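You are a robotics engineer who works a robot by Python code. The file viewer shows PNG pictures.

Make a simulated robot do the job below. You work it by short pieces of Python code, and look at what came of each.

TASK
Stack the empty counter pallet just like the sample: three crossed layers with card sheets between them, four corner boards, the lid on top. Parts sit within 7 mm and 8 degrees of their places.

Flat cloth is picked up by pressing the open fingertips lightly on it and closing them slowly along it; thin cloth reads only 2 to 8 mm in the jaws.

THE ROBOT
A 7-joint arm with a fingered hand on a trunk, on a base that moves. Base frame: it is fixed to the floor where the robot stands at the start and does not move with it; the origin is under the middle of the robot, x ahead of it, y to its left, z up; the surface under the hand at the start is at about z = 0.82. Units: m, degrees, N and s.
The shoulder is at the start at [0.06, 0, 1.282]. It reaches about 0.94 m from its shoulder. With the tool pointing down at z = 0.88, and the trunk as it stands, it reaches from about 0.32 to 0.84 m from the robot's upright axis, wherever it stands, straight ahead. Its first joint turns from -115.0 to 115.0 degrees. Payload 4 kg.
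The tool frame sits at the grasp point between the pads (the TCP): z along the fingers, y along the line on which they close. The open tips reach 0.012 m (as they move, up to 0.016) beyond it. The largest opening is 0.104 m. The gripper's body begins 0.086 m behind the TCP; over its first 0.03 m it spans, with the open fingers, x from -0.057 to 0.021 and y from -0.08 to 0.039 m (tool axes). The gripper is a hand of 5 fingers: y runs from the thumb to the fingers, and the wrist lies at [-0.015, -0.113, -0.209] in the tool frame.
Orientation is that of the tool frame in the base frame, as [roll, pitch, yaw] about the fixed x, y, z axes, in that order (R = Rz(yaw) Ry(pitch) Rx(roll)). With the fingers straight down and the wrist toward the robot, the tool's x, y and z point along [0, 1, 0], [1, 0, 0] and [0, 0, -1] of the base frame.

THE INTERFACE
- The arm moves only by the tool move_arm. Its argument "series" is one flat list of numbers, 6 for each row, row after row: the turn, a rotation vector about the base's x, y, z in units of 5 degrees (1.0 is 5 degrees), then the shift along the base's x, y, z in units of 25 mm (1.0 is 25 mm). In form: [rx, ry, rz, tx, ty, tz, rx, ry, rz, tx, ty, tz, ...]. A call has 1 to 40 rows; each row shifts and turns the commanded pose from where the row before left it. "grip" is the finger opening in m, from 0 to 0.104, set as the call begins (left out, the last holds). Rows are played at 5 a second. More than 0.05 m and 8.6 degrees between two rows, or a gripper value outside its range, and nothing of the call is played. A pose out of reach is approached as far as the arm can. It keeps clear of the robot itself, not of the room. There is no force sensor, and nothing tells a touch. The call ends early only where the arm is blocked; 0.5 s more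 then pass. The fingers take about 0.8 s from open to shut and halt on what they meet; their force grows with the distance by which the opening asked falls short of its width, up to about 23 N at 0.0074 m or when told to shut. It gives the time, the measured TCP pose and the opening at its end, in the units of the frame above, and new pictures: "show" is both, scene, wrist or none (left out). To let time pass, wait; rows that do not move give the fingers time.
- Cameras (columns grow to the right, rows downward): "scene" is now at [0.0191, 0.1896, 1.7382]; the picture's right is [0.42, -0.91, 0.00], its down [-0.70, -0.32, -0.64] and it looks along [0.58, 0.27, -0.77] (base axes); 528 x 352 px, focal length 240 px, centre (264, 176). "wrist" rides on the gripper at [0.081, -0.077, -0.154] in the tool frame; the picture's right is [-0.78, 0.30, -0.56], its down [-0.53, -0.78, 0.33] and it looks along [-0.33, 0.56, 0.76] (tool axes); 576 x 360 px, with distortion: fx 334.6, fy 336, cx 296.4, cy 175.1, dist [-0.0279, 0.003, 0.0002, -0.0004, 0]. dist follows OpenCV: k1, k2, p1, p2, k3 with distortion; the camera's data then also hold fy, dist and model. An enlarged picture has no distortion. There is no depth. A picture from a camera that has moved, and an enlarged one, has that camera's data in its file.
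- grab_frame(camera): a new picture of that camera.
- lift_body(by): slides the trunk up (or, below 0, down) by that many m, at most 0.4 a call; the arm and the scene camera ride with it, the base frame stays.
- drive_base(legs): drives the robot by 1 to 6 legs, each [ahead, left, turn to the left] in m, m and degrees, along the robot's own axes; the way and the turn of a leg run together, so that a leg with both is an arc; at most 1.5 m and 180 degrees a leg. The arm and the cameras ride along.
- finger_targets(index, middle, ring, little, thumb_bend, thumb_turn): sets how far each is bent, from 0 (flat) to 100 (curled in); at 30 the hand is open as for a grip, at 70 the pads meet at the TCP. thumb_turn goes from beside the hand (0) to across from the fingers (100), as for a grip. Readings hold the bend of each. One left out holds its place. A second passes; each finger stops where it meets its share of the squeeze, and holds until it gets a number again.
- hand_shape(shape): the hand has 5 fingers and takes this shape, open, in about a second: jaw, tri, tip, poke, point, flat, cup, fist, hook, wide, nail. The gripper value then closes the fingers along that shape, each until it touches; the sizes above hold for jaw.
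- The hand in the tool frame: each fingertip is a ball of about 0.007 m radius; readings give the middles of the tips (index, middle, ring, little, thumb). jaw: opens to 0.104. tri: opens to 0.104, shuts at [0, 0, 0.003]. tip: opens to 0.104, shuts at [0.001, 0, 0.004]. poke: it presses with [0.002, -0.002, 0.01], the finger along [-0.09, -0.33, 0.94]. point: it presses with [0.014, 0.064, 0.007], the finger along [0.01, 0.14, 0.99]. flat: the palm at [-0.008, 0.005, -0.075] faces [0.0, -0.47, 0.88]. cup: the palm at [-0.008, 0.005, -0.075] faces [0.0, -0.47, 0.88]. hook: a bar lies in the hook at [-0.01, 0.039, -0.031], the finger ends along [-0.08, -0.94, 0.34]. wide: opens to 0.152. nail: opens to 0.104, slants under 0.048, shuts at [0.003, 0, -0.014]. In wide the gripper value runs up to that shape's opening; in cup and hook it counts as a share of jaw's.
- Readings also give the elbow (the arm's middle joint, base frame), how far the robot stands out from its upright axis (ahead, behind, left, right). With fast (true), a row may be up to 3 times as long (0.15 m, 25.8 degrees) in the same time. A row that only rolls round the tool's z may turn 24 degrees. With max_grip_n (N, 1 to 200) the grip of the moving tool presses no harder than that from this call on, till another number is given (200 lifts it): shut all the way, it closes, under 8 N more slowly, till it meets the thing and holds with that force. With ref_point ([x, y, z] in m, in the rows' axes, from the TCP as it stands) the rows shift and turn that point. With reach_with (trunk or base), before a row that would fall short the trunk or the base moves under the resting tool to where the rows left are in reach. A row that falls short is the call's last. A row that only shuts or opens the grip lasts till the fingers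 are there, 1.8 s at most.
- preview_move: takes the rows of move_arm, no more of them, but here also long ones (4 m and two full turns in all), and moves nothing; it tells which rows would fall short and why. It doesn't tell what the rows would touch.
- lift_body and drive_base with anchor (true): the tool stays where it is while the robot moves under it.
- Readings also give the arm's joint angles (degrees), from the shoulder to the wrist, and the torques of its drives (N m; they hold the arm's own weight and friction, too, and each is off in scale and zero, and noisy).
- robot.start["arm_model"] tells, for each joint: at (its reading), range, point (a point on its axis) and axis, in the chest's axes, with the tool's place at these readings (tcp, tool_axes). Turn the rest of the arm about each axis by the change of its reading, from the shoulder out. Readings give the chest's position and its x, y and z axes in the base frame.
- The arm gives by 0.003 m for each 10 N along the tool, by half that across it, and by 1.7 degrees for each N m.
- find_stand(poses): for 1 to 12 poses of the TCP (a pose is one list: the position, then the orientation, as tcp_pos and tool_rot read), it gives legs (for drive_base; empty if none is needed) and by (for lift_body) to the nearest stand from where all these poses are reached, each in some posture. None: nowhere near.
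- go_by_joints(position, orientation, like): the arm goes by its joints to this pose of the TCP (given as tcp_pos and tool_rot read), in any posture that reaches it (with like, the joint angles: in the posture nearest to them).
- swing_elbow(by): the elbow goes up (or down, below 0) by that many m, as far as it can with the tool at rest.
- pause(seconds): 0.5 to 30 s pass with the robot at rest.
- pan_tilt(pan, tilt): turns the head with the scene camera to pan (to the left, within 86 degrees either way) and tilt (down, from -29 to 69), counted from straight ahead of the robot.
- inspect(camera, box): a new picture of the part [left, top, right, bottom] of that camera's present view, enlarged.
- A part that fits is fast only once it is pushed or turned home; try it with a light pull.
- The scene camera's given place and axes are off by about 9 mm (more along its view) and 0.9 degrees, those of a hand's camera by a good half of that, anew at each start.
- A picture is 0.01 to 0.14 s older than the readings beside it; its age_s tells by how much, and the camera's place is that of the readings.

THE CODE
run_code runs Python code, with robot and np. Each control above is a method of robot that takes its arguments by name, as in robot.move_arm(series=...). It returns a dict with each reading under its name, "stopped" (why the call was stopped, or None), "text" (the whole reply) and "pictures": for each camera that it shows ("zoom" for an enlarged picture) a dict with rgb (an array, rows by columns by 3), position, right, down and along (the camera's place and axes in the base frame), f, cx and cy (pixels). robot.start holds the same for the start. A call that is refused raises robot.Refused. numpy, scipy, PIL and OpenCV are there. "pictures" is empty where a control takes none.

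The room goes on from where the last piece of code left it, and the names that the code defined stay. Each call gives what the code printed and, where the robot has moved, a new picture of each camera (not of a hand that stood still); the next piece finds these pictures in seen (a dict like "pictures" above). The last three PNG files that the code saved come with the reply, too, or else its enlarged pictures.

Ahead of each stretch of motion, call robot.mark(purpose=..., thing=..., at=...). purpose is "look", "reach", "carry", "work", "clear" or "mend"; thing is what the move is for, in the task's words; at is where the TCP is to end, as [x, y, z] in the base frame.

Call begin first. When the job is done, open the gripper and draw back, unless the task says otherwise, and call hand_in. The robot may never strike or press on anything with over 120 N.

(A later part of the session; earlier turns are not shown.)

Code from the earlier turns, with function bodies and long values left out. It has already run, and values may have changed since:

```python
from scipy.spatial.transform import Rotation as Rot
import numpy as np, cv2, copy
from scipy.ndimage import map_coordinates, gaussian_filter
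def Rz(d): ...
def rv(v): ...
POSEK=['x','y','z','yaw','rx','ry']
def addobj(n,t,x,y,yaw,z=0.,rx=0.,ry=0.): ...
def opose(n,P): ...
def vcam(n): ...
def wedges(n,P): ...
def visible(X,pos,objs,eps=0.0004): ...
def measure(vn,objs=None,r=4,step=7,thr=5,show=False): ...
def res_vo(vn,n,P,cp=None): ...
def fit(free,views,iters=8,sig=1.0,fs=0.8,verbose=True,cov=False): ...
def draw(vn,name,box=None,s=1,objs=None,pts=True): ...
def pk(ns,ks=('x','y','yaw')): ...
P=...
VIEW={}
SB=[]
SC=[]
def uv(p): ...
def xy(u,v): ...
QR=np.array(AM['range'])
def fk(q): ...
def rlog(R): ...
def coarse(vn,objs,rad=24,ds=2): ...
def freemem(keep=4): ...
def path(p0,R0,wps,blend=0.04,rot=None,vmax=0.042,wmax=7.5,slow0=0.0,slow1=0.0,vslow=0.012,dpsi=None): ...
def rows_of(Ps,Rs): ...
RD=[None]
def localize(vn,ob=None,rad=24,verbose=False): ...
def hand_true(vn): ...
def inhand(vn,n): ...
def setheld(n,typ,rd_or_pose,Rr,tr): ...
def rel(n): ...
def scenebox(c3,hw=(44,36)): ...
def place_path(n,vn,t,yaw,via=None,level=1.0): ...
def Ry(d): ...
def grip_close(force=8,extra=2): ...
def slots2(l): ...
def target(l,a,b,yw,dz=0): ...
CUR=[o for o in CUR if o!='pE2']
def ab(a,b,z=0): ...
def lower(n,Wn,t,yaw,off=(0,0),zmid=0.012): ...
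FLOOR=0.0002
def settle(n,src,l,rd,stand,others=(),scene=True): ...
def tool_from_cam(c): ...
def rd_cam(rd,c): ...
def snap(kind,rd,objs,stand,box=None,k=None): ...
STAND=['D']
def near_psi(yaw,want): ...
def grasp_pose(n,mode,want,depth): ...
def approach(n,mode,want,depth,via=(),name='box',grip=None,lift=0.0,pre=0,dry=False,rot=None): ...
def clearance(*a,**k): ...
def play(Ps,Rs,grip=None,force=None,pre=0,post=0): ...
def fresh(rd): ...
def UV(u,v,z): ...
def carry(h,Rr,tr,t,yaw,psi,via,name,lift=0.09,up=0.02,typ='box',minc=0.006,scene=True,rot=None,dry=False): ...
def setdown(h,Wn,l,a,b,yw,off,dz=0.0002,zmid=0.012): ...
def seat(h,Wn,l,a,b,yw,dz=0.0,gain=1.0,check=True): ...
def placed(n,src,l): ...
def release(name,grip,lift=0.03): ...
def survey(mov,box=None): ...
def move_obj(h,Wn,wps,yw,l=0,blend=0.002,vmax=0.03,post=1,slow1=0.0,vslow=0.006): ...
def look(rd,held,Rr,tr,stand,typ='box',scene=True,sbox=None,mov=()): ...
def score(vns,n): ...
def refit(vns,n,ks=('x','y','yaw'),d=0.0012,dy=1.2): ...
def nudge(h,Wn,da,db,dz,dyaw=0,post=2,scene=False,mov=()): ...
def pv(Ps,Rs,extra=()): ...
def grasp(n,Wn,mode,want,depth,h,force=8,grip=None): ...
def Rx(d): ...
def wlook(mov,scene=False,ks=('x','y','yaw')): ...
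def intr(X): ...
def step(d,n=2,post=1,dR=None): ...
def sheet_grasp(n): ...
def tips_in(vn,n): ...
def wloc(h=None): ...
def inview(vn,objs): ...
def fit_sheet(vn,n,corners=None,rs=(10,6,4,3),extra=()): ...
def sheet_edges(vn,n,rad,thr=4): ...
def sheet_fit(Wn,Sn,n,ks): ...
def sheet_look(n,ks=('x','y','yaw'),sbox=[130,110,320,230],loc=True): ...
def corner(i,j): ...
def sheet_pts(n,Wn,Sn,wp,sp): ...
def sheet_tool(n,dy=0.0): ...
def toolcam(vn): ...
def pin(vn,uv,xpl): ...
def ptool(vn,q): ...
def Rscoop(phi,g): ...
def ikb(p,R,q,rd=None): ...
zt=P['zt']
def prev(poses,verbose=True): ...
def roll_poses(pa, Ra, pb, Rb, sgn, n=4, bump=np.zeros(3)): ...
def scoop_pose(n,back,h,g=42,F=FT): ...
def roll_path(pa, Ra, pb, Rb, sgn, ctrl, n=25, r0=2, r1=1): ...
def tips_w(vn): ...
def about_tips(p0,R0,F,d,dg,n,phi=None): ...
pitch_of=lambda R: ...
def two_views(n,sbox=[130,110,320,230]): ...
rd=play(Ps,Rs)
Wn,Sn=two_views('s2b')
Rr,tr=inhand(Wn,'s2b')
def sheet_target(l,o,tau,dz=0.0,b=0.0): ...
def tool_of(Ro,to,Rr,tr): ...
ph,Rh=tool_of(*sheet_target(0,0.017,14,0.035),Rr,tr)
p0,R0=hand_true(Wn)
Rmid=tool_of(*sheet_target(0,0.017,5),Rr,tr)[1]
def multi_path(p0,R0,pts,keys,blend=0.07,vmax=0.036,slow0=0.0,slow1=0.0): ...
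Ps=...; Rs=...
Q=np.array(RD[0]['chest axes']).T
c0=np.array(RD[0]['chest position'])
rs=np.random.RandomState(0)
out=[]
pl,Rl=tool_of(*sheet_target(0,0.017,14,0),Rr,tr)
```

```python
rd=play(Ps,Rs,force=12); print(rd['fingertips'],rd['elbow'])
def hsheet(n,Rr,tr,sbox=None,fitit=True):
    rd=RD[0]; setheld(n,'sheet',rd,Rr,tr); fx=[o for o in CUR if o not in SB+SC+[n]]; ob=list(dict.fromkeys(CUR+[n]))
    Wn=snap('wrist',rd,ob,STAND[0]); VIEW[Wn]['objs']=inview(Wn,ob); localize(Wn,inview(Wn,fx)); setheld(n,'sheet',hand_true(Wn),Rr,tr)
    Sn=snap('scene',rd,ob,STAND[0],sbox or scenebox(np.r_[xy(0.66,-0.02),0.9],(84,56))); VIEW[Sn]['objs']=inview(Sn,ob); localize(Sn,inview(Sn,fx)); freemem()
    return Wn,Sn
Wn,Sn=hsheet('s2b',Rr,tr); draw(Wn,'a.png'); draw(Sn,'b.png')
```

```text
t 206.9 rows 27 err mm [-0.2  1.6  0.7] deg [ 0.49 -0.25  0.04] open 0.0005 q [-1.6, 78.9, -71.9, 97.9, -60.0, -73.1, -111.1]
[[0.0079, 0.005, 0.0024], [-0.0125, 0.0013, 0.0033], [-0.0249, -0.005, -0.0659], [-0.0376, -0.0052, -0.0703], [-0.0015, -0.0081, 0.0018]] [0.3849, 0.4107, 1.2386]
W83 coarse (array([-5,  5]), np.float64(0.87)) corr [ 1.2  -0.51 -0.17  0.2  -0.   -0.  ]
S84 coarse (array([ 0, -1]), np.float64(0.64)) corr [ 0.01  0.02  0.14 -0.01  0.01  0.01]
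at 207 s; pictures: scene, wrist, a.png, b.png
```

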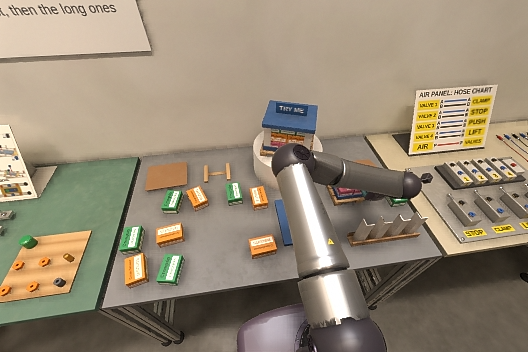

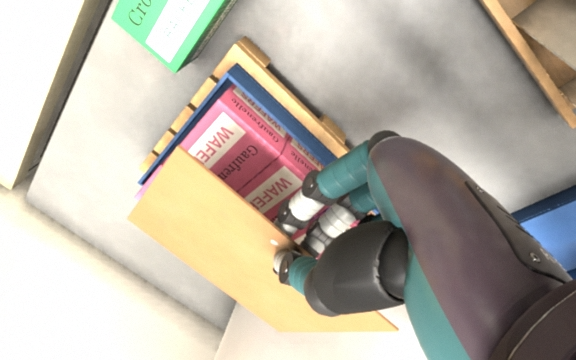

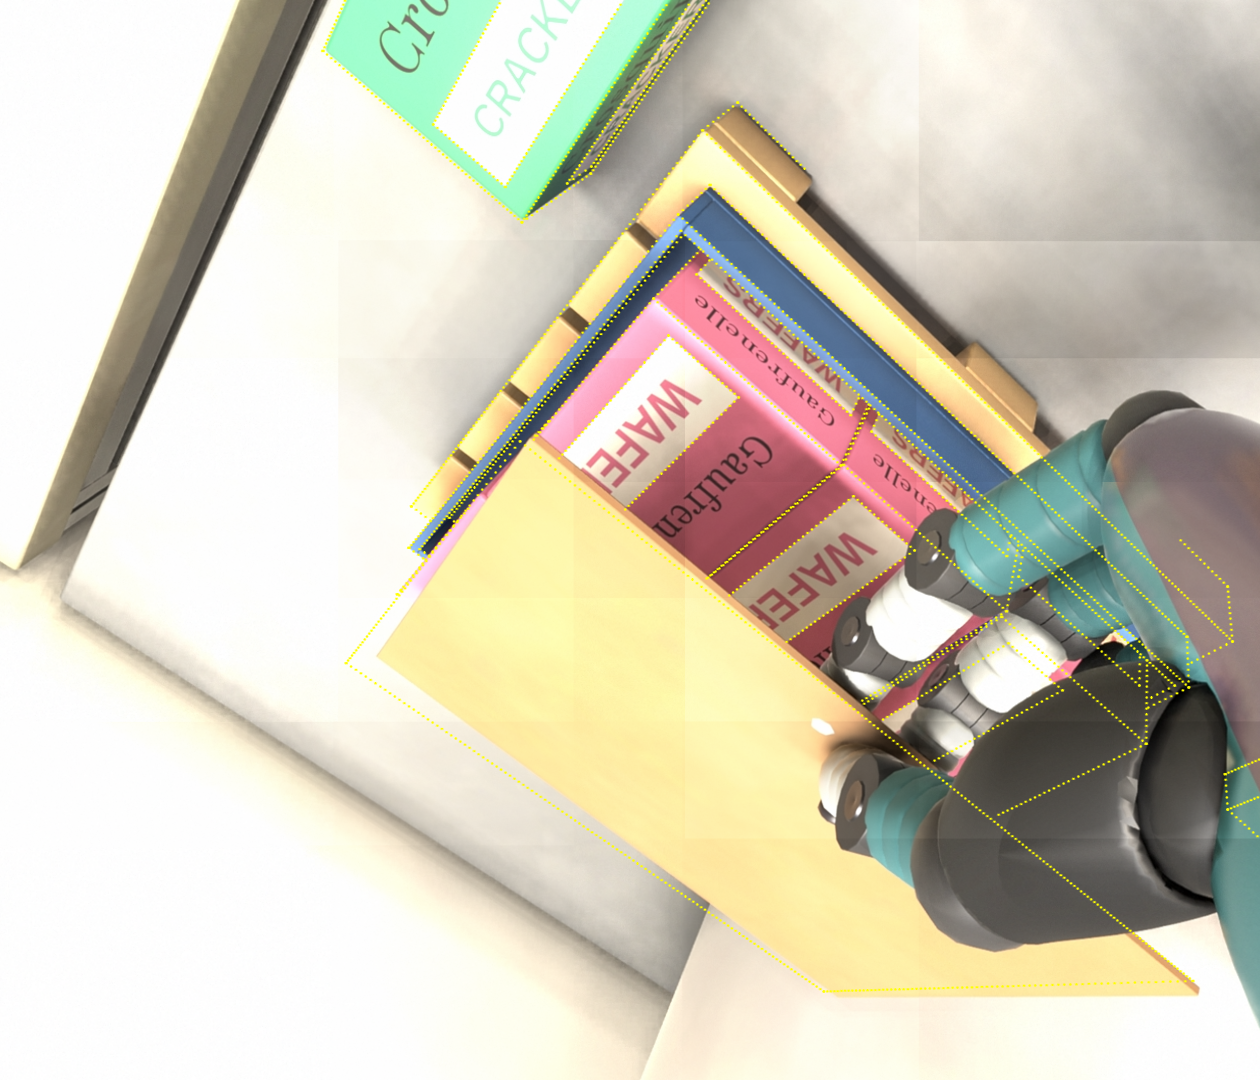

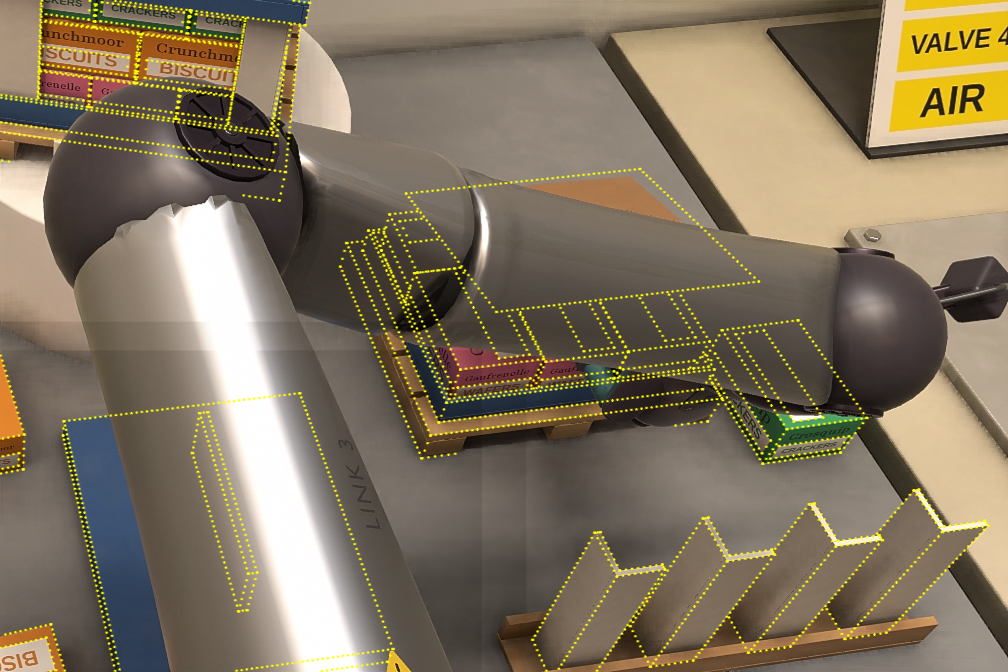

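```python
sheet_pts('s2b',Wn,Sn,[((-1,-1),(530,441)),((1,-1),(377,655)),((1,1),(833,996)),((-1,1),(1198,995))],[((1,-1),(636,177))])
Rr,tr=inhand(Wn,'s2b'); print(Rot.from_matrix(np.array([[0,-1,0],[0,0,-1],[1,0,0.]]).T@Rr).as_euler('xyz',degrees=True), rel('s2b'))
def sheet_corners(n):
    Ro,to=opose(n,P); R_,t_=opose('tray',P); return np.array([(R_.T@(Ro@np.array([i*P['sa']/2,j*P['sb']/2,0])+to-t_)-[0,0,P['ph']+P['tf']])*1000 for i,j in ((-1,1),(-1,-1),(1,1),(1,-1))]).round(1)
print(sheet_corners('s2b'))
draw(Wn,'a.png')
```

```text
fit n 10 med|r| 1.24 out>2: 0.30
fit n 92 med|r| 0.10 out>2: 0.00
fit n 92 med|r| 0.10 out>2: 0.00
s2b [0.6945, 0.1383, 0.1224, 18.4045, -2.1298, 15.236]
[[ -61.3  -10.9   -4.1]
 [ -60.2    9.8   -4. ]
 [-129.2   23.5    1.8]
 [-133.6   36.1   -0.1]
 [ -61.5    0.6    7.2]]
corner heights [0.1454, 0.137, 0.1078, 0.0995]
(array([[-0.0022, -0.985 ,  0.1723],
       [-0.0256, -0.1722, -0.9847],
       [ 0.9997, -0.0066, -0.0248]]), array([-0.0023, -0.0025,  0.0635]))
[ 9.9172 -1.4664  0.1247] [-14.36   4.11  91.62   1.44   2.41  15.19]
[[-85.6  88.8 114.6]
 [-82.3 -85.  106.3]
 [ 53.6  93.2  77. ]
 [ 56.9 -80.6  68.6]]
at 207 s; pictures: a.png
```

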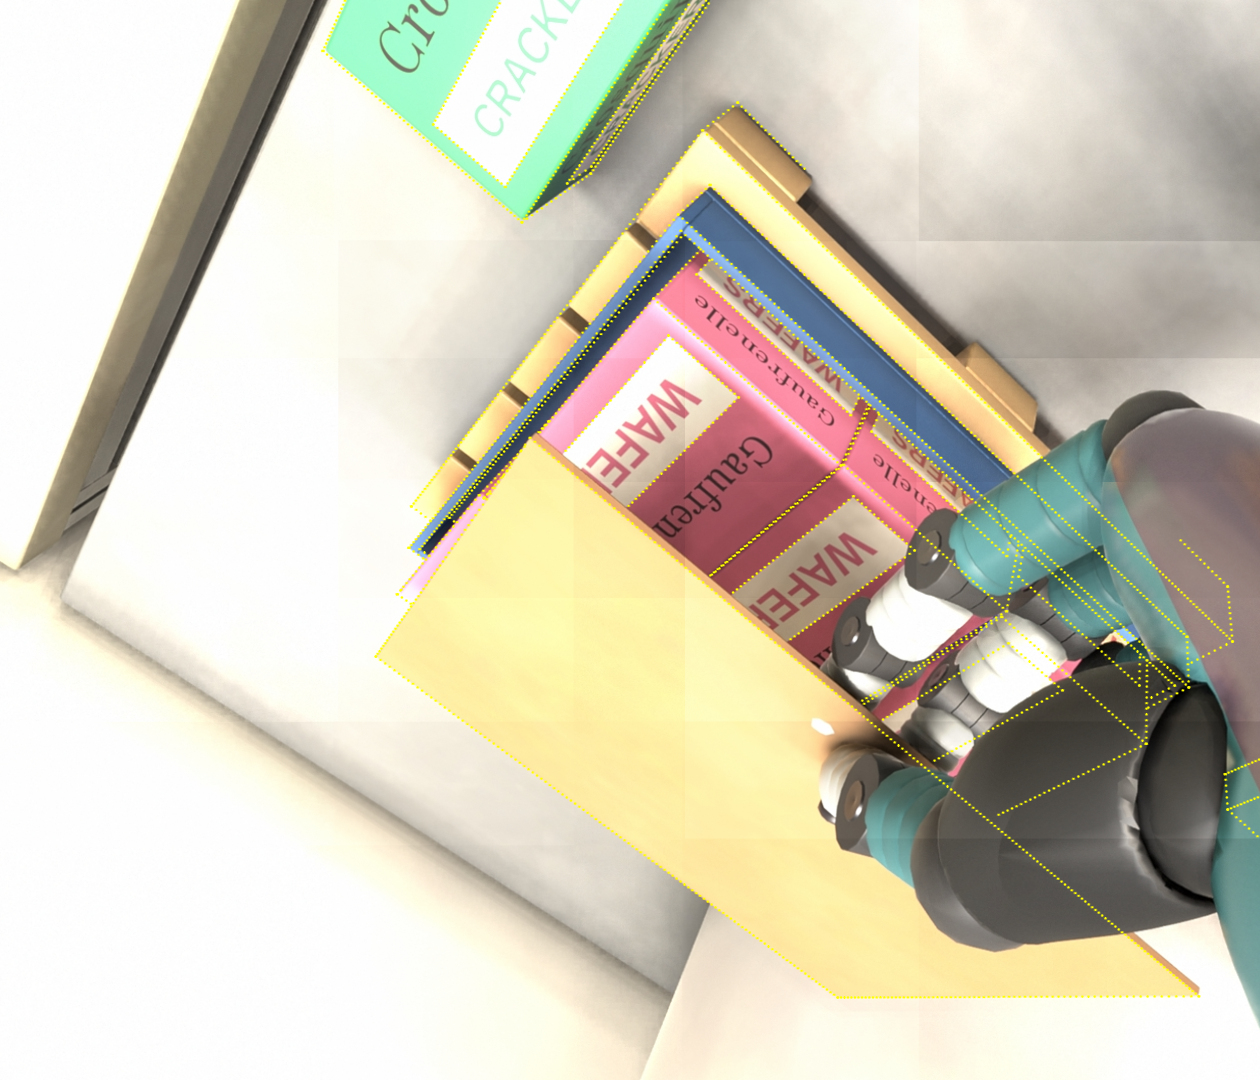

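```python
p0,R0=hand_true(Wn); pt,Rt=tool_of(*sheet_target(0,0.017,15,0.0005),Rr,tr); print(pitch_of(Rt))
Ps,Rs=path(p0,R0,[pt+[0,0,0.012],(pt,Rt)],blend=0.004,rot=(0,1),slow1=0.012,vslow=0.007)
print(len(Ps),clearance(Ps,Rs,RD[0]))
rd=play(Ps,Rs,post=1)
Wn,Sn=hsheet('s2b',Rr,tr)
for r_ in (10,6,4,3): measure(Wn,['s2b'],r=r_,thr=4); fit(pk(['s2b'],POSEK),[Wn],iters=3,fs=r_/3,verbose=False)
print(rel('s2b'),sheet_corners('s2b'),tips_in(Wn,'s2b'),sorted(set(VIEW[Wn]['obs']['s2b'][0].tolist())))
draw(Wn,'a.png'); draw(Sn,'b.png')
```

```text
16.422649606186972
6 [('b1', (0.014, 5)), ('L01', (0.021, 5)), ('L02', (0.026, 5)), ('L00', (0.029, 5))]
t 208.4 rows 6 err mm [ 0.7 -1.  -0. ] deg [ 0.19 -0.21  0.11] open 0.0005 q [-1.9, 82.5, -69.1, 98.0, -54.4, -69.2, -114.4]
W85 coarse (array([-5,  5]), np.float64(0.75)) corr [ 1.2  -1.16 -1.09 -0.    0.07  0.06]
S86 coarse (array([0, 0]), np.float64(0.65)) corr [-0.08 -0.25 -0.19 -0.03 -0.    0.02]
[-15.02  -0.45  59.19   0.29   0.19  14.98] [[-85.1  86.1  78.2]
 [-84.3 -87.8  77.4]
 [ 54.3  86.9  40.9]
 [ 55.1 -87.   40.1]] [[ -60.7  -11.5   -4.5]
 [ -59.6    9.3   -4.4]
 [-128.5   23.3    1.2]
 [-132.9   35.9   -0.7]
 [ -61.6    0.8    6. ]] [0, 1, 2, 3]
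at 208 s; pictures: scene, wrist, a.png, b.png
```

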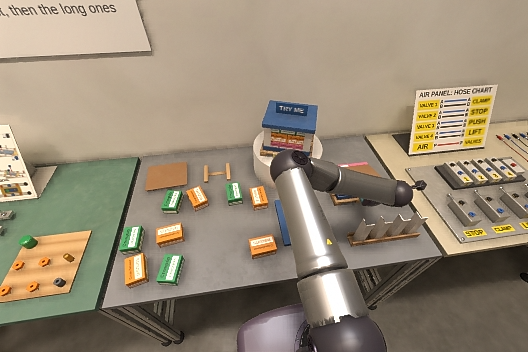

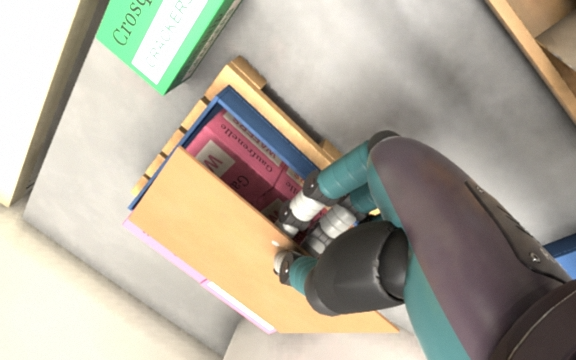

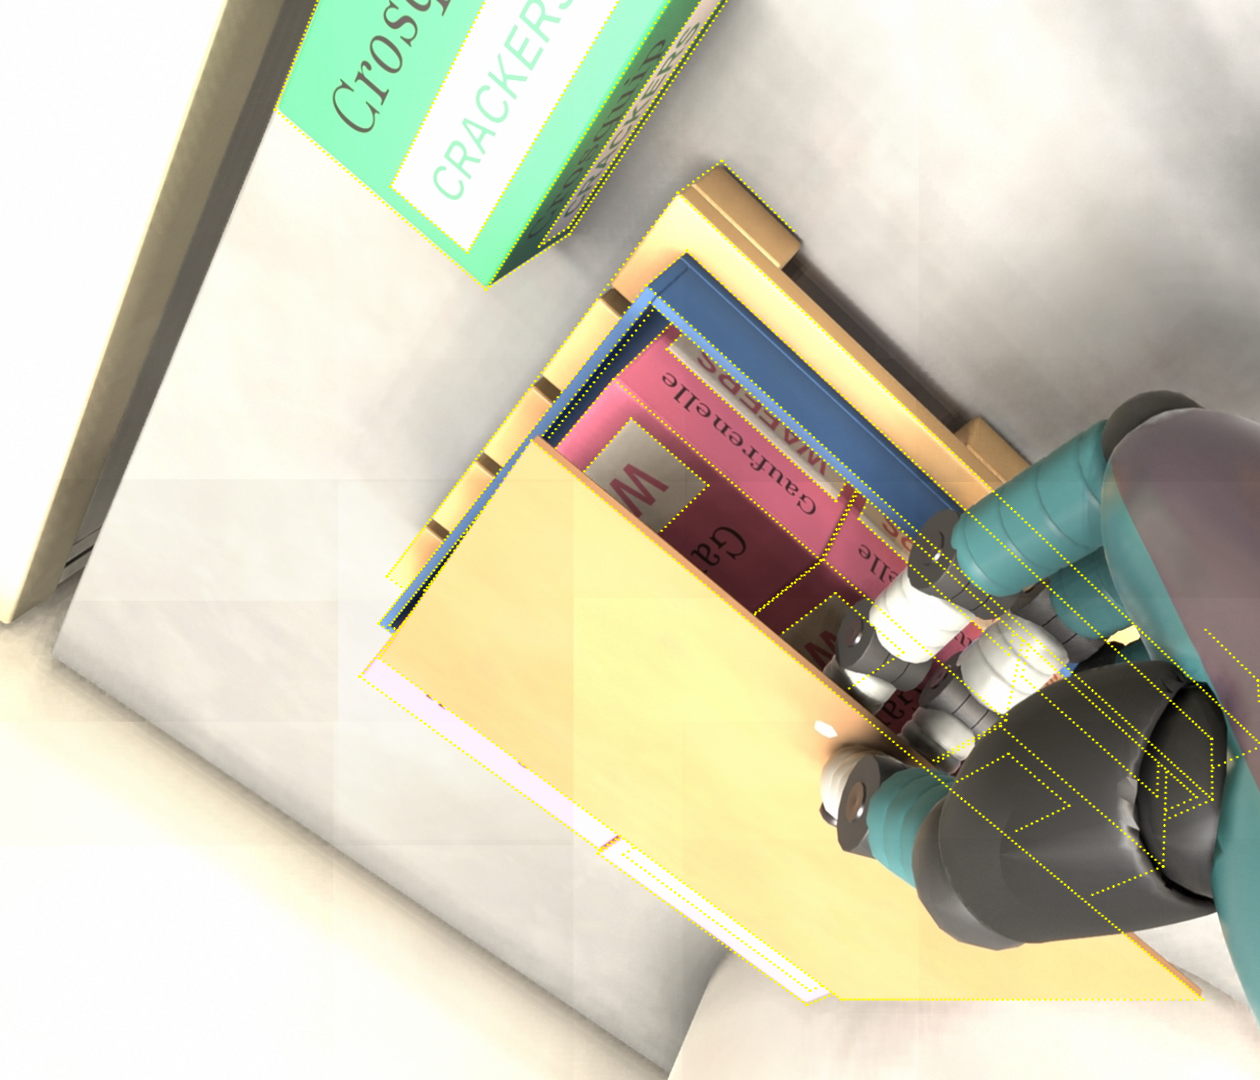

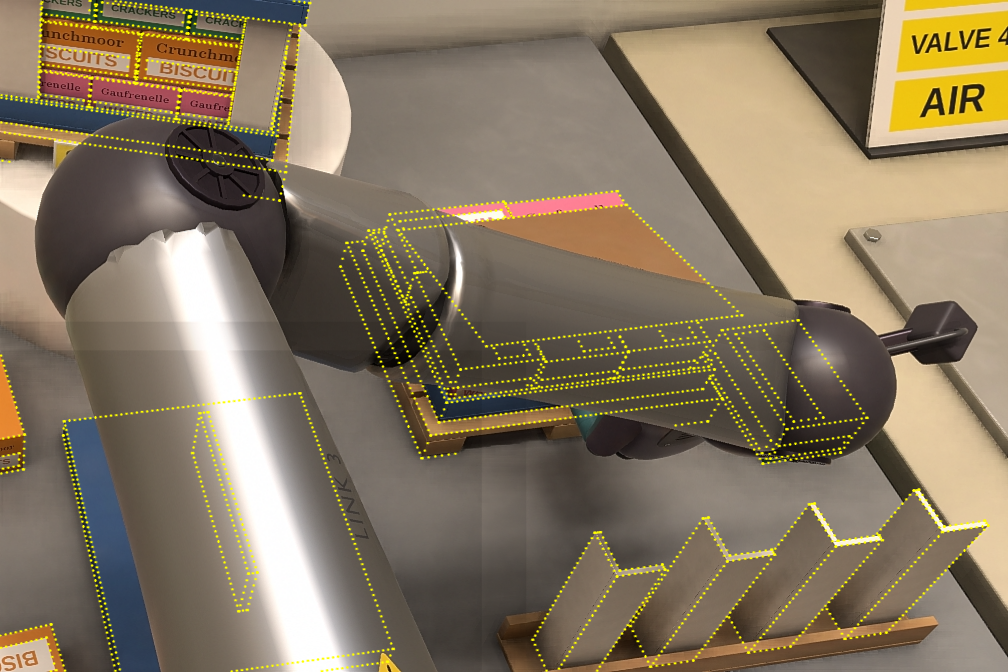

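```python
def trayp(a,b,z):
    R_,t_=opose('tray',P); return t_+R_@np.array([a,b,z+P['ph']+P['tf']])
def intr_(X):
    R_,t_=opose('tray',P); return ((np.atleast_2d(X)-t_)@R_-[0,0,P['ph']+P['tf']])*1000
def tip_path(p0,R0,F,pts,R1,ns):
    """the tool-fixed point F through pts, ns rows a leg; the hand turns to R1 evenly"""
    f=[p0+R0@F]+list(pts); X=[f[0]]
    for a,b,n in zip(f[:-1],f[1:],ns): X+=[a+(b-a)*s for s in np.linspace(0,1,n+1)[1:]]
    w=np.degrees(rlog(R1@R0.T)); Rs=[rv(w*s)@R0 for s in np.linspace(0,1,len(X))]
    return np.array([x-R@F for x,R in zip(X,Rs)]),Rs
p0,R0=hand_true(Wn); F=np.array([0,0.017,0.004]); print(intr_(tips_w(Wn)[[0,1,4]]).round(1),intr_(p0+R0@F).round(1))
R1=Rscoop(P['tray.yaw'],30)
Ps,Rs=tip_path(p0,R0,F,[trayp(-0.083,0.0,0.045),trayp(-0.085,0.0,0.031)],R1,[2,2])
print(clearance(Ps,Rs,RD[0]))
rd=play(Ps,Rs,grip=0.02,pre=1,post=1); print(rd['fingertips'])
addobj('s2b','sheet',*trayp(-0.018,0,0)[:2],P['tray.yaw'],P['ph']+P['tf']+FLOOR+0.040,0,0); CUR.append('s2b')
def flat_sheet(n,ks=('x','y','yaw')):
    rd=RD[0]; fx=[o for o in CUR if o not in SB+SC+[n]]
    Wn=snap('wrist',rd,CUR,STAND[0]); VIEW[Wn]['objs']=inview(Wn,CUR); localize(Wn,inview(Wn,fx))
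    for r_ in (20,10,6,4,3): measure(Wn,[n],r=r_,thr=4); fit(pk([n],ks),[Wn],iters=3,fs=r_/4,verbose=False)
    print(rel(n),sheet_corners(n).tolist(),'edges',sorted(set(VIEW[Wn]['obs'][n][0].tolist())),np.median(np.abs(res_vo(Wn,n,P))).round(2)); print('tips',intr_(tips_w(Wn)[[0,1,4]]).round(1).tolist()); freemem(); return Wn
Wn=flat_sheet('s2b'); draw(Wn,'a.png')
```

```text
[[-74.7 -12.2  70.5]
 [-73.7   8.5  70.4]
 [-73.   -0.1  80.9]] [[-76.9  -6.5  57.4]]
[('L01', (-0.002, 4)), ('L00', (0.011, 4)), ('b1', (0.013, 0)), ('L02', (0.014, 4))]
t 210.8 rows 6 err mm [-0.5 -0.5  0.1] deg [-0.25  0.13 -0.26] open 0.0221 q [-0.3, 83.0, -71.1, 89.5, -73.3, -71.1, -94.1]
[[0.0092, 0.0174, 0.0041], [-0.0091, 0.0168, 0.0045], [-0.0252, -0.0065, -0.0561], [-0.036, -0.0081, -0.0619], [-0.0002, -0.0174, 0.0036]]
W87 coarse (array([-5, 13]), np.float64(0.81)) corr [ 0.77 -2.85 -0.09 -0.01  0.03 -0.03]
[-20.2   -0.22  40.2   -0.47   0.     0.  ] [[-91.6, 87.4, 40.2], [-93.1, -86.6, 40.2], [52.7, 86.2, 40.2], [51.2, -87.8, 40.2]] edges [0, 1, 2, 3] 0.8
tips [[-87.0, -9.9, 30.5], [-86.2, 8.4, 30.8], [-69.9, -0.5, 60.9]]
at 211 s; pictures: scene, wrist, a.png
```

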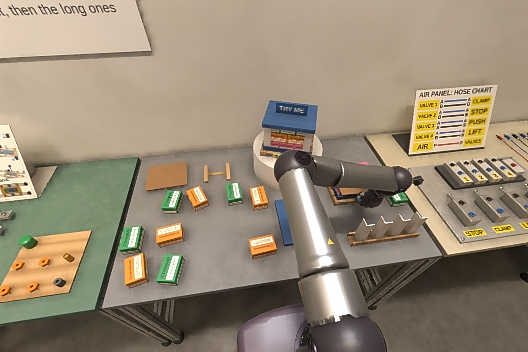

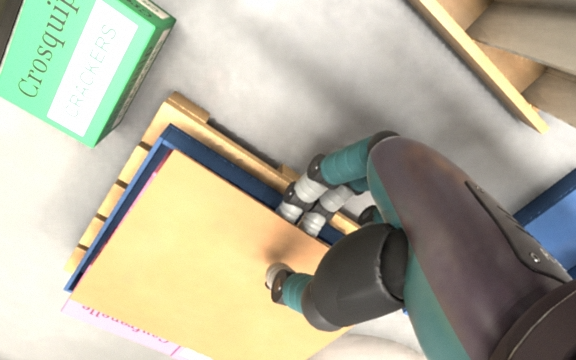

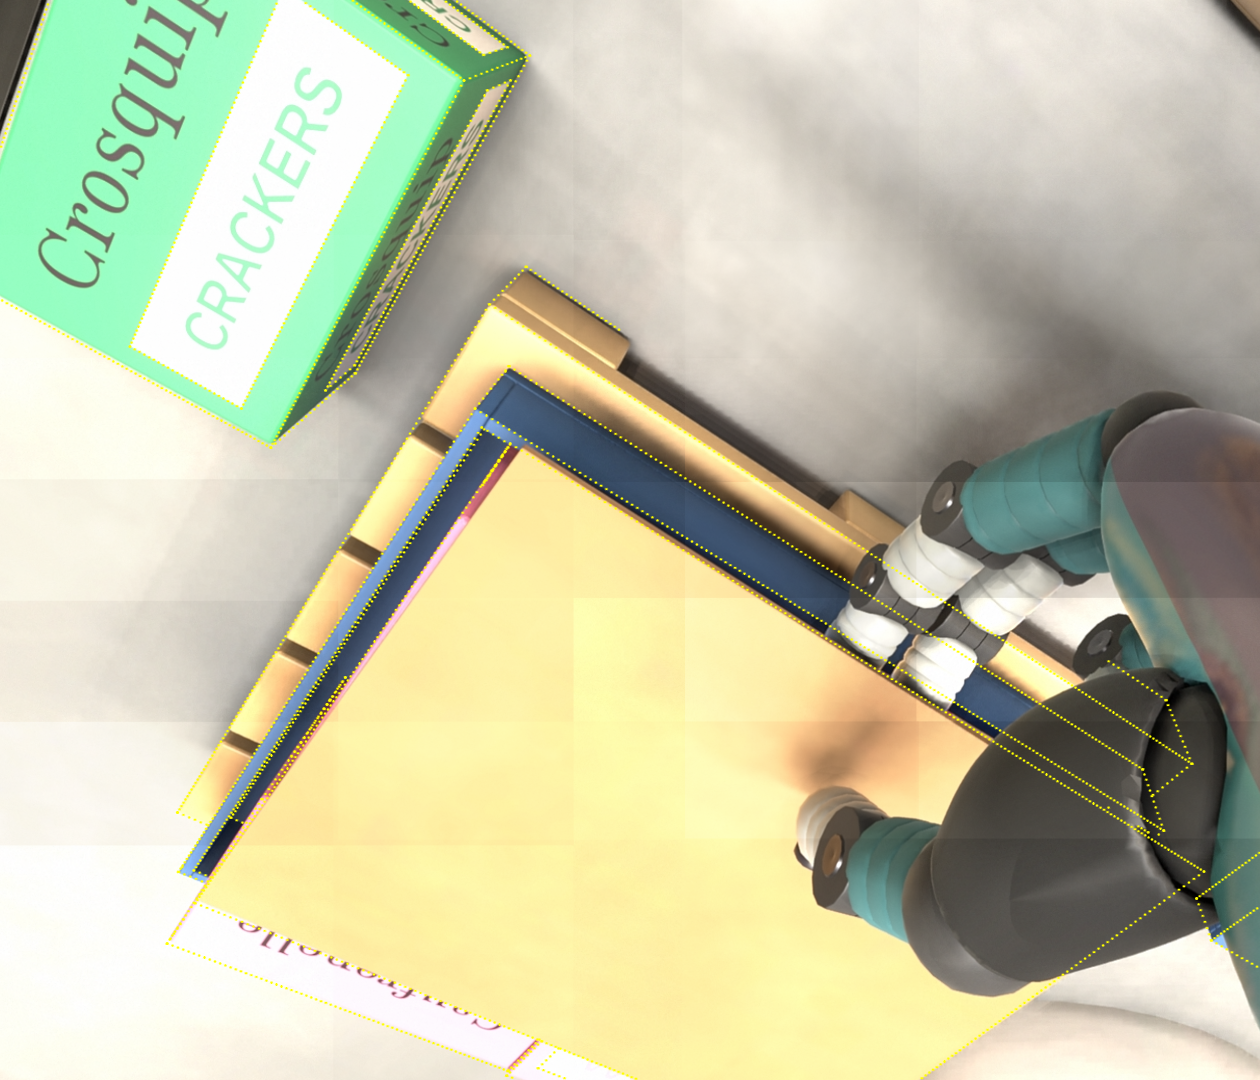

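```python
def card_edges(vn,n,rad):
    """edges by the card's colour: the last card-coloured pixel outward, refined on the gradient"""
    v=VIEW[vn]; c=vcam(vn); im=cv2.GaussianBlur(c.rgb.astype(np.float32),(0,0),0.8); ch=(im[...,1]-im[...,2])/(im.sum(2)+30)*400
    ids=[];Ms=[]; R_,t_=opose(n,P); cen=c.proj(t_)[0]
    for i,(a,b) in enumerate(wedges(n,P)):
        X=a+(b-a)*np.linspace(0.03,0.97,70)[:,None]; X=X[((X-c.pos)@c.R[2])>0.03]; X=X[visible(X,c.pos,[o for o in v['objs'] if o!=n])]
        if len(X)<2: continue
        U=c.proj(X); d=U[-1]-U[0]; d/=np.linalg.norm(d); N=np.array([-d[1],d[0]]); N*=np.sign(N@(U[0]-cen)); s=np.arange(-rad,rad+0.1,0.5)
        for u in U:
            G=u+s[:,None]*N
            if G.min()<2 or G[:,0].max()>im.shape[1]-3 or G[:,1].max()>im.shape[0]-3: continue
            if v['mask'][G[:,1].astype(int),G[:,0].astype(int)].any(): continue
            pr=map_coordinates(ch,[G[:,1]-0.5,G[:,0]-0.5],order=1); c0=np.median(pr[:4])
            if c0<15: continue
            j=np.argmax(pr<0.5*c0)
            if j>3: ids.append(i); Ms.append(u+(s[j]-0.25)*N)
    v['obs'].pop(n,None)
    if ids: v['obs'][n]=(np.array(ids),np.array(Ms))
def card_fit(vs,n,ks=('x','y','yaw'),rads=(35,15,8)):
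    vs=[vs] if isinstance(vs,str) else vs
    for rad in rads:
        for v in vs: card_edges(v,n,rad if VIEW[v]['kind']=='wrist' else max(5,rad//3))
        fit(pk([n],ks),vs,iters=5,fs=rad/8,verbose=False)
    for v in vs:
        if n in VIEW[v]['obs']:
            ids=VIEW[v]['obs'][n][0]; r_=res_vo(v,n,P); print('  ',v,[(int(i),int((ids==i).sum()),float(np.median(r_[ids==i]).round(2))) for i in sorted(set(ids))])
    print(rel(n),sheet_corners(n).tolist())
card_fit(Wn,'s2b'); draw(Wn,'a.png',objs=['s2b'])
```

```text
W87 [(0, 70, -0.24), (1, 43, 0.25), (2, 15, -0.25), (3, 32, 0.25)]
[-20.28   0.61  40.2   -1.35   0.     0.  ] [[-90.4, 89.3, 40.2], [-94.4, -84.7, 40.2], [53.9, 85.9, 40.2], [49.8, -88.0, 40.2]]
at 211 s; pictures: a.png
```

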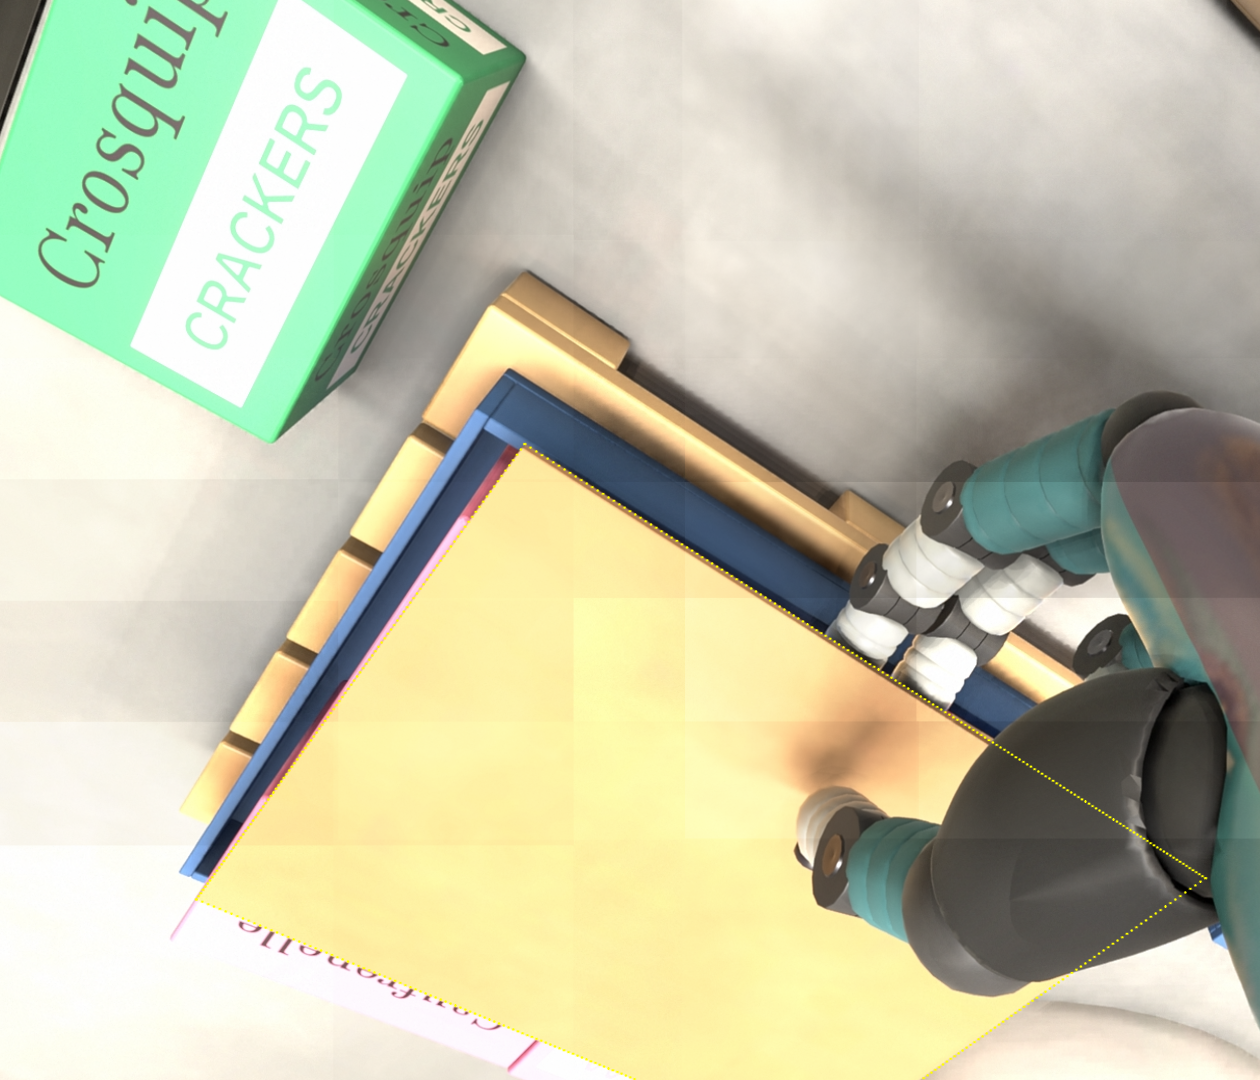

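```python
p0,R0=hand_true(Wn); F=np.array([0,0.0171,0.0043]); R1=Rz(2.0)@R0
Ps,Rs=tip_path(p0,R0,F,[trayp(-0.100,-0.002,0.033),trayp(-0.103,-0.003,0.0415),trayp(-0.0945,-0.0036,0.0415),trayp(-0.086,-0.0045,0.0415)],R1,[1,1,2,2])
Rs=[Rs[0],Rs[3],Rs[6]]+[Rs[6]]*4; 
X=[p0+R0@F,trayp(-0.101,-0.002,0.032),trayp(-0.104,-0.003,0.0415)]+[trayp(a,b,0.0415) for a,b in zip(np.linspace(-0.1015,-0.086,4),np.linspace(-0.003,-0.0045,4))]
Ps=np.array([x-R@F for x,R in zip(X,Rs)]); print(clearance(Ps,Rs,RD[0],skip=['s2b']))
robot.mark(purpose='work',thing='card sheet',at=[float(x) for x in trayp(-0.079,-0.005,0.0415)-R1@F])
rd=play(Ps,Rs,post=1)
def flat_sheet(n,da=0,db=0):
    rd=RD[0]; fx=[o for o in CUR if o not in SB+SC+[n]]; d=ab(da,db); P[n+'.x']+=d[0]; P[n+'.y']+=d[1]
    Wn=snap('wrist',rd,CUR,STAND[0]); VIEW[Wn]['objs']=inview(Wn,CUR); localize(Wn,inview(Wn,fx)); card_fit(Wn,n)
    print('tips',intr_(tips_w(Wn)[[0,1,4]]).round(1).tolist()); freemem(); return Wn
Wn=flat_sheet('s2b',0.013); draw(Wn,'a.png',objs=['s2b'])
```

```text
[('L01', (0.004, 6)), ('tray', (0.007, 0)), ('b1', (0.009, 1)), ('L02', (0.012, 6))]
t 212.5 rows 7 err mm [ 1.6  1.6 -1. ] deg [ 0.    0.05 -0.2 ] open 0.0221 q [0.6, 83.1, -72.3, 88.2, -74.0, -73.1, -95.0]
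W88 coarse (array([-7,  8]), np.float64(0.85)) corr [ 0.85 -2.06 -0.12 -0.04  0.15 -0.03]
   W88 [(0, 70, -0.04), (1, 47, -0.19), (2, 19, 0.19), (3, 44, -0.29)]
[-6.9   1.73 40.2   0.8   0.    0.  ] [[-80.3, 87.7, 40.2], [-77.8, -86.3, 40.2], [64.0, 89.7, 40.2], [66.5, -84.3, 40.2]]
tips [[-85.2, -13.5, 40.5], [-85.1, 4.8, 40.8], [-68.4, -3.6, 70.8]]
at 213 s; pictures: scene, wrist, a.png
```

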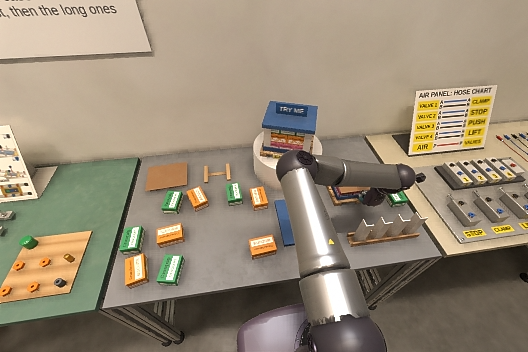

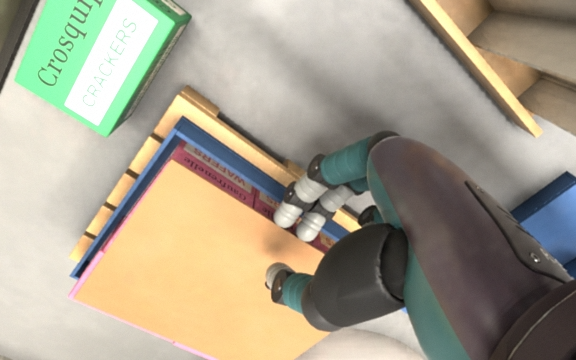

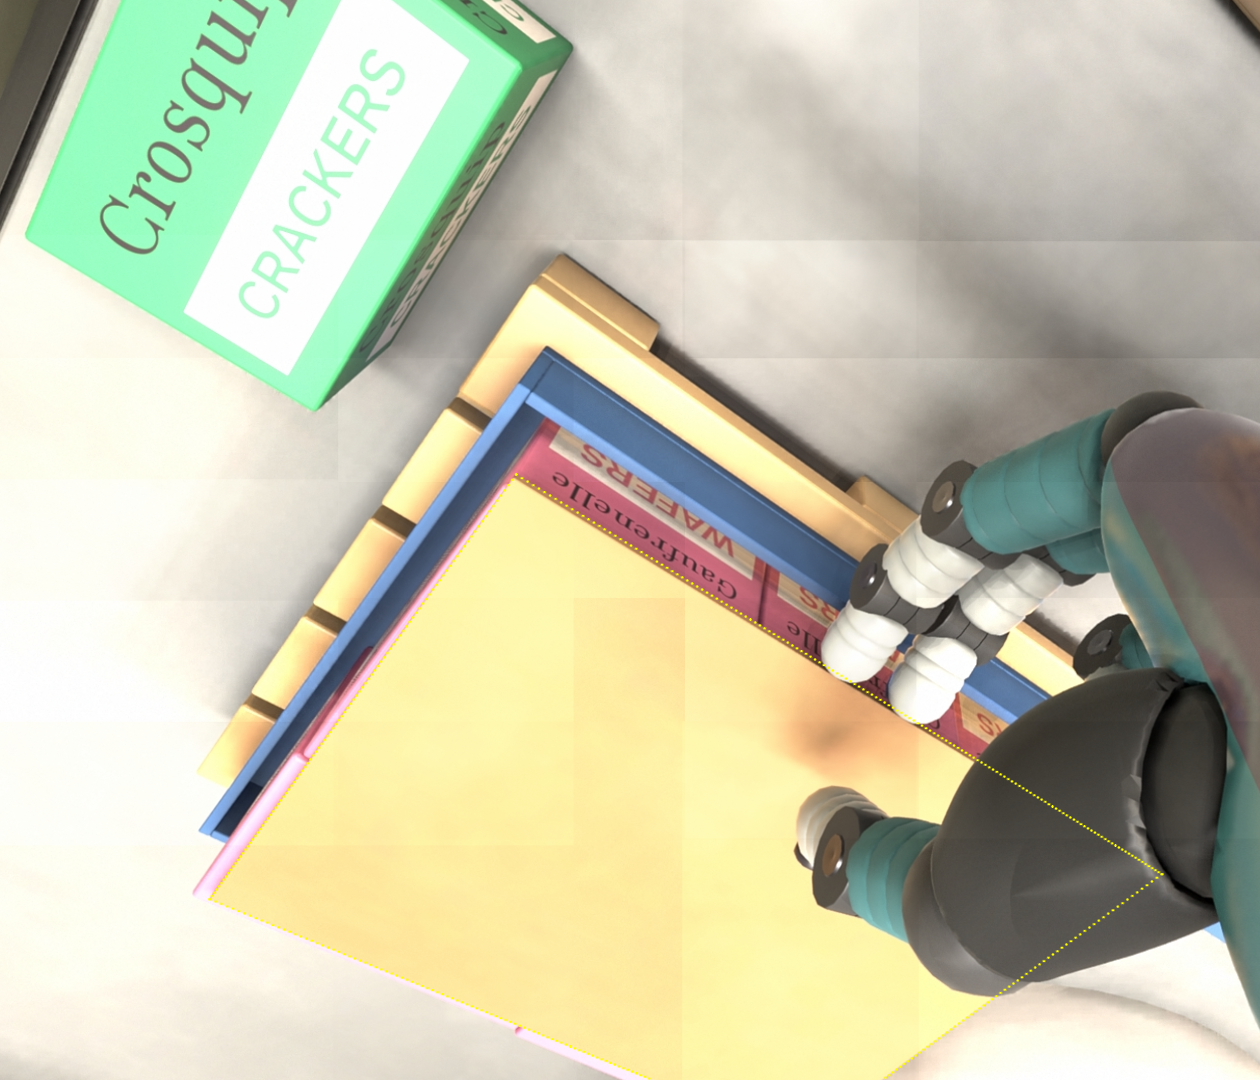

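```python
p0,R0=hand_true(Wn); R1=Rz(-3.5)@R0
X=[p0+R0@F,trayp(-0.089,-0.002,0.0425),trayp(-0.089,0.0098,0.0435),trayp(-0.0865,0.0098,0.0435),trayp(-0.083,0.0095,0.0435),trayp(-0.0795,0.0092,0.0435)]
Rs=[R0,Rz(-1.5)@R0]+[R1]*4; Ps=np.array([x-R@F for x,R in zip(X,Rs)])
rd=play(Ps,Rs,post=1)
Wn=flat_sheet('s2b',0.0065,-0.001); draw(Wn,'a.png')
```

```text
t 213.9 rows 6 err mm [0.4 1.2 2. ] deg [-0.04 -0.09  0.06] open 0.0222 q [-2.7, 82.1, -72.4, 90.4, -74.1, -71.1, -90.8]
W89 coarse (array([-1,  8]), np.float64(0.84)) corr [ 0.28 -1.24  0.4   0.17 -0.02  0.06]
   W89 [(0, 70, -0.16), (1, 55, -0.76), (2, 24, -1.8), (3, 44, -0.71)]
[-1.04  0.63 40.2  -0.36  0.    0.  ] [[-72.6, 88.1, 40.2], [-73.7, -85.9, 40.2], [71.6, 87.2, 40.2], [70.6, -86.8, 40.2]]
tips [[-80.2, 0.8, 44.6], [-80.1, 19.3, 45.8], [-62.7, 9.8, 74.9]]
at 214 s; pictures: scene, wrist, a.png
```

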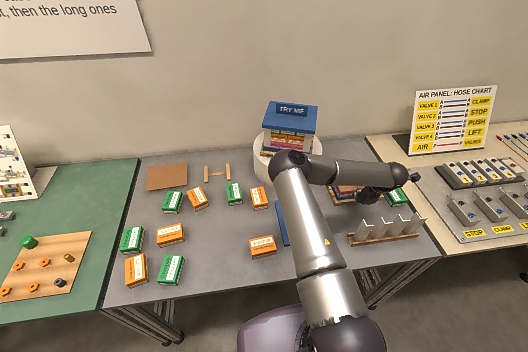

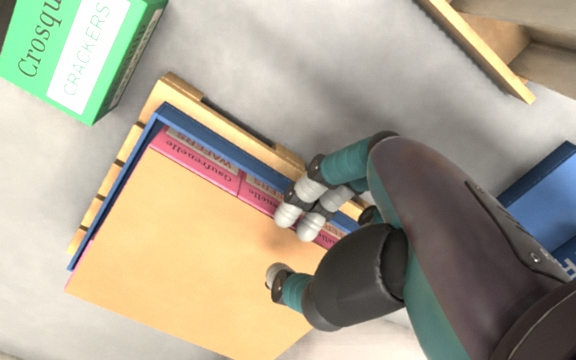

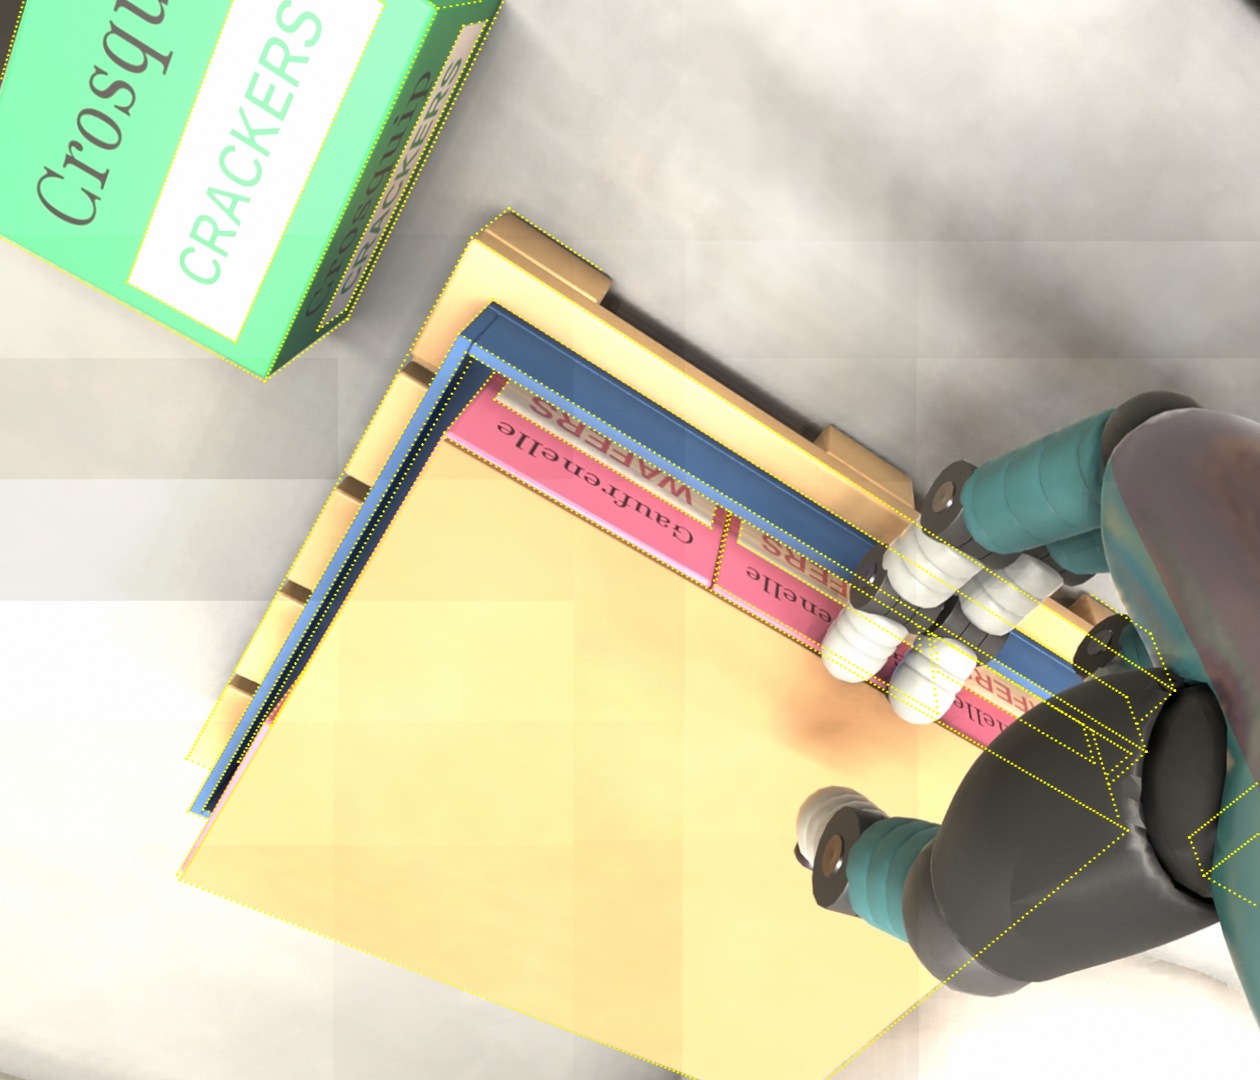

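```python
print(sheet_corners('s2b').tolist())
def target_check(n,rd):
    Wn=snap('wrist',rd,CUR,STAND[0]); VIEW[Wn]['objs']=inview(Wn,CUR); fx=[o for o in VIEW[Wn]['objs'] if o not in SB+SC]
    localize(Wn,fx); cs=coarse(Wn,[n],24); measure(Wn,[n],r=4); r_=res_vo(Wn,n,P)
    print(' target check',cs,len(r_),np.median(np.abs(r_)).round(2))
    ok=cs is not None and cs[1]>0.6 and np.abs(cs[0]).max()<=6
    if not ok: draw(Wn,'a.png')
    return Wn,ok
p0,R0=hand_true(Wn); tg,Rt=grasp_pose('oB','L',20,0.003); ph=tg+[0,0,0.04]
Ps,Rs=roll_path(p0,R0,ph,Rt,+1,[p0+UV(-0.015,0,0.16),UV(0.53,0.1,1.03),UV(0.60,0.36,1.03),ph+UV(-0.02,0,0.10)],n=28,r0=2,r1=2)
print(np.linalg.norm(np.array(rows_of(Ps,Rs))[:,:3],axis=1).max()*5,np.linalg.norm(np.array(rows_of(Ps,Rs))[:,3:],axis=1).max()*25)
rdo=dict(RD[0]); rdo['fingertips']=VIEW['W47']['rd']['fingertips']
print(clearance(Ps[:4],Rs[:4],RD[0])); print(clearance(Ps[3:],Rs[3:],rdo)); print(clearance([tg],[Rt],rdo,skip=['oB'])); pv(Ps,Rs)
print([np.r_[uv(p[:2]),p[2]].round(3).tolist() for p in Ps[::3]])
```

```text
[[-72.6, 88.1, 40.2], [-73.7, -85.9, 40.2], [71.6, 87.2, 40.2], [70.6, -86.8, 40.2]]
7.315453709812135 26.439023215991593
[('s2b', (-0.001, 0)), ('L01', (-0.0, 0)), ('L00', (0.007, 0)), ('tray', (0.019, 0))]
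[('oB', (0.029, 25)), ('ped', (0.031, 25)), ('s2b', (0.044, 0)), ('L00', (0.046, 0))]
[('ped', (0.016, 0)), ('gB', (0.049, 0)), ('lid', (0.054, 0)), ('Stray', (0.07, 0))]
every row is in reach

[[0.644, -0.065, 0.912], [0.63, -0.047, 0.977], [0.61, 0.001, 1.011], [0.597, 0.069, 1.026], [0.595, 0.145, 1.027], [0.605, 0.217, 1.02], [0.625, 0.275, 1.007], [0.651, 0.314, 0.985], [0.677, 0.331, 0.955], [0.698, 0.334, 0.913]]
at 214 s; pictures: scene, wrist
```

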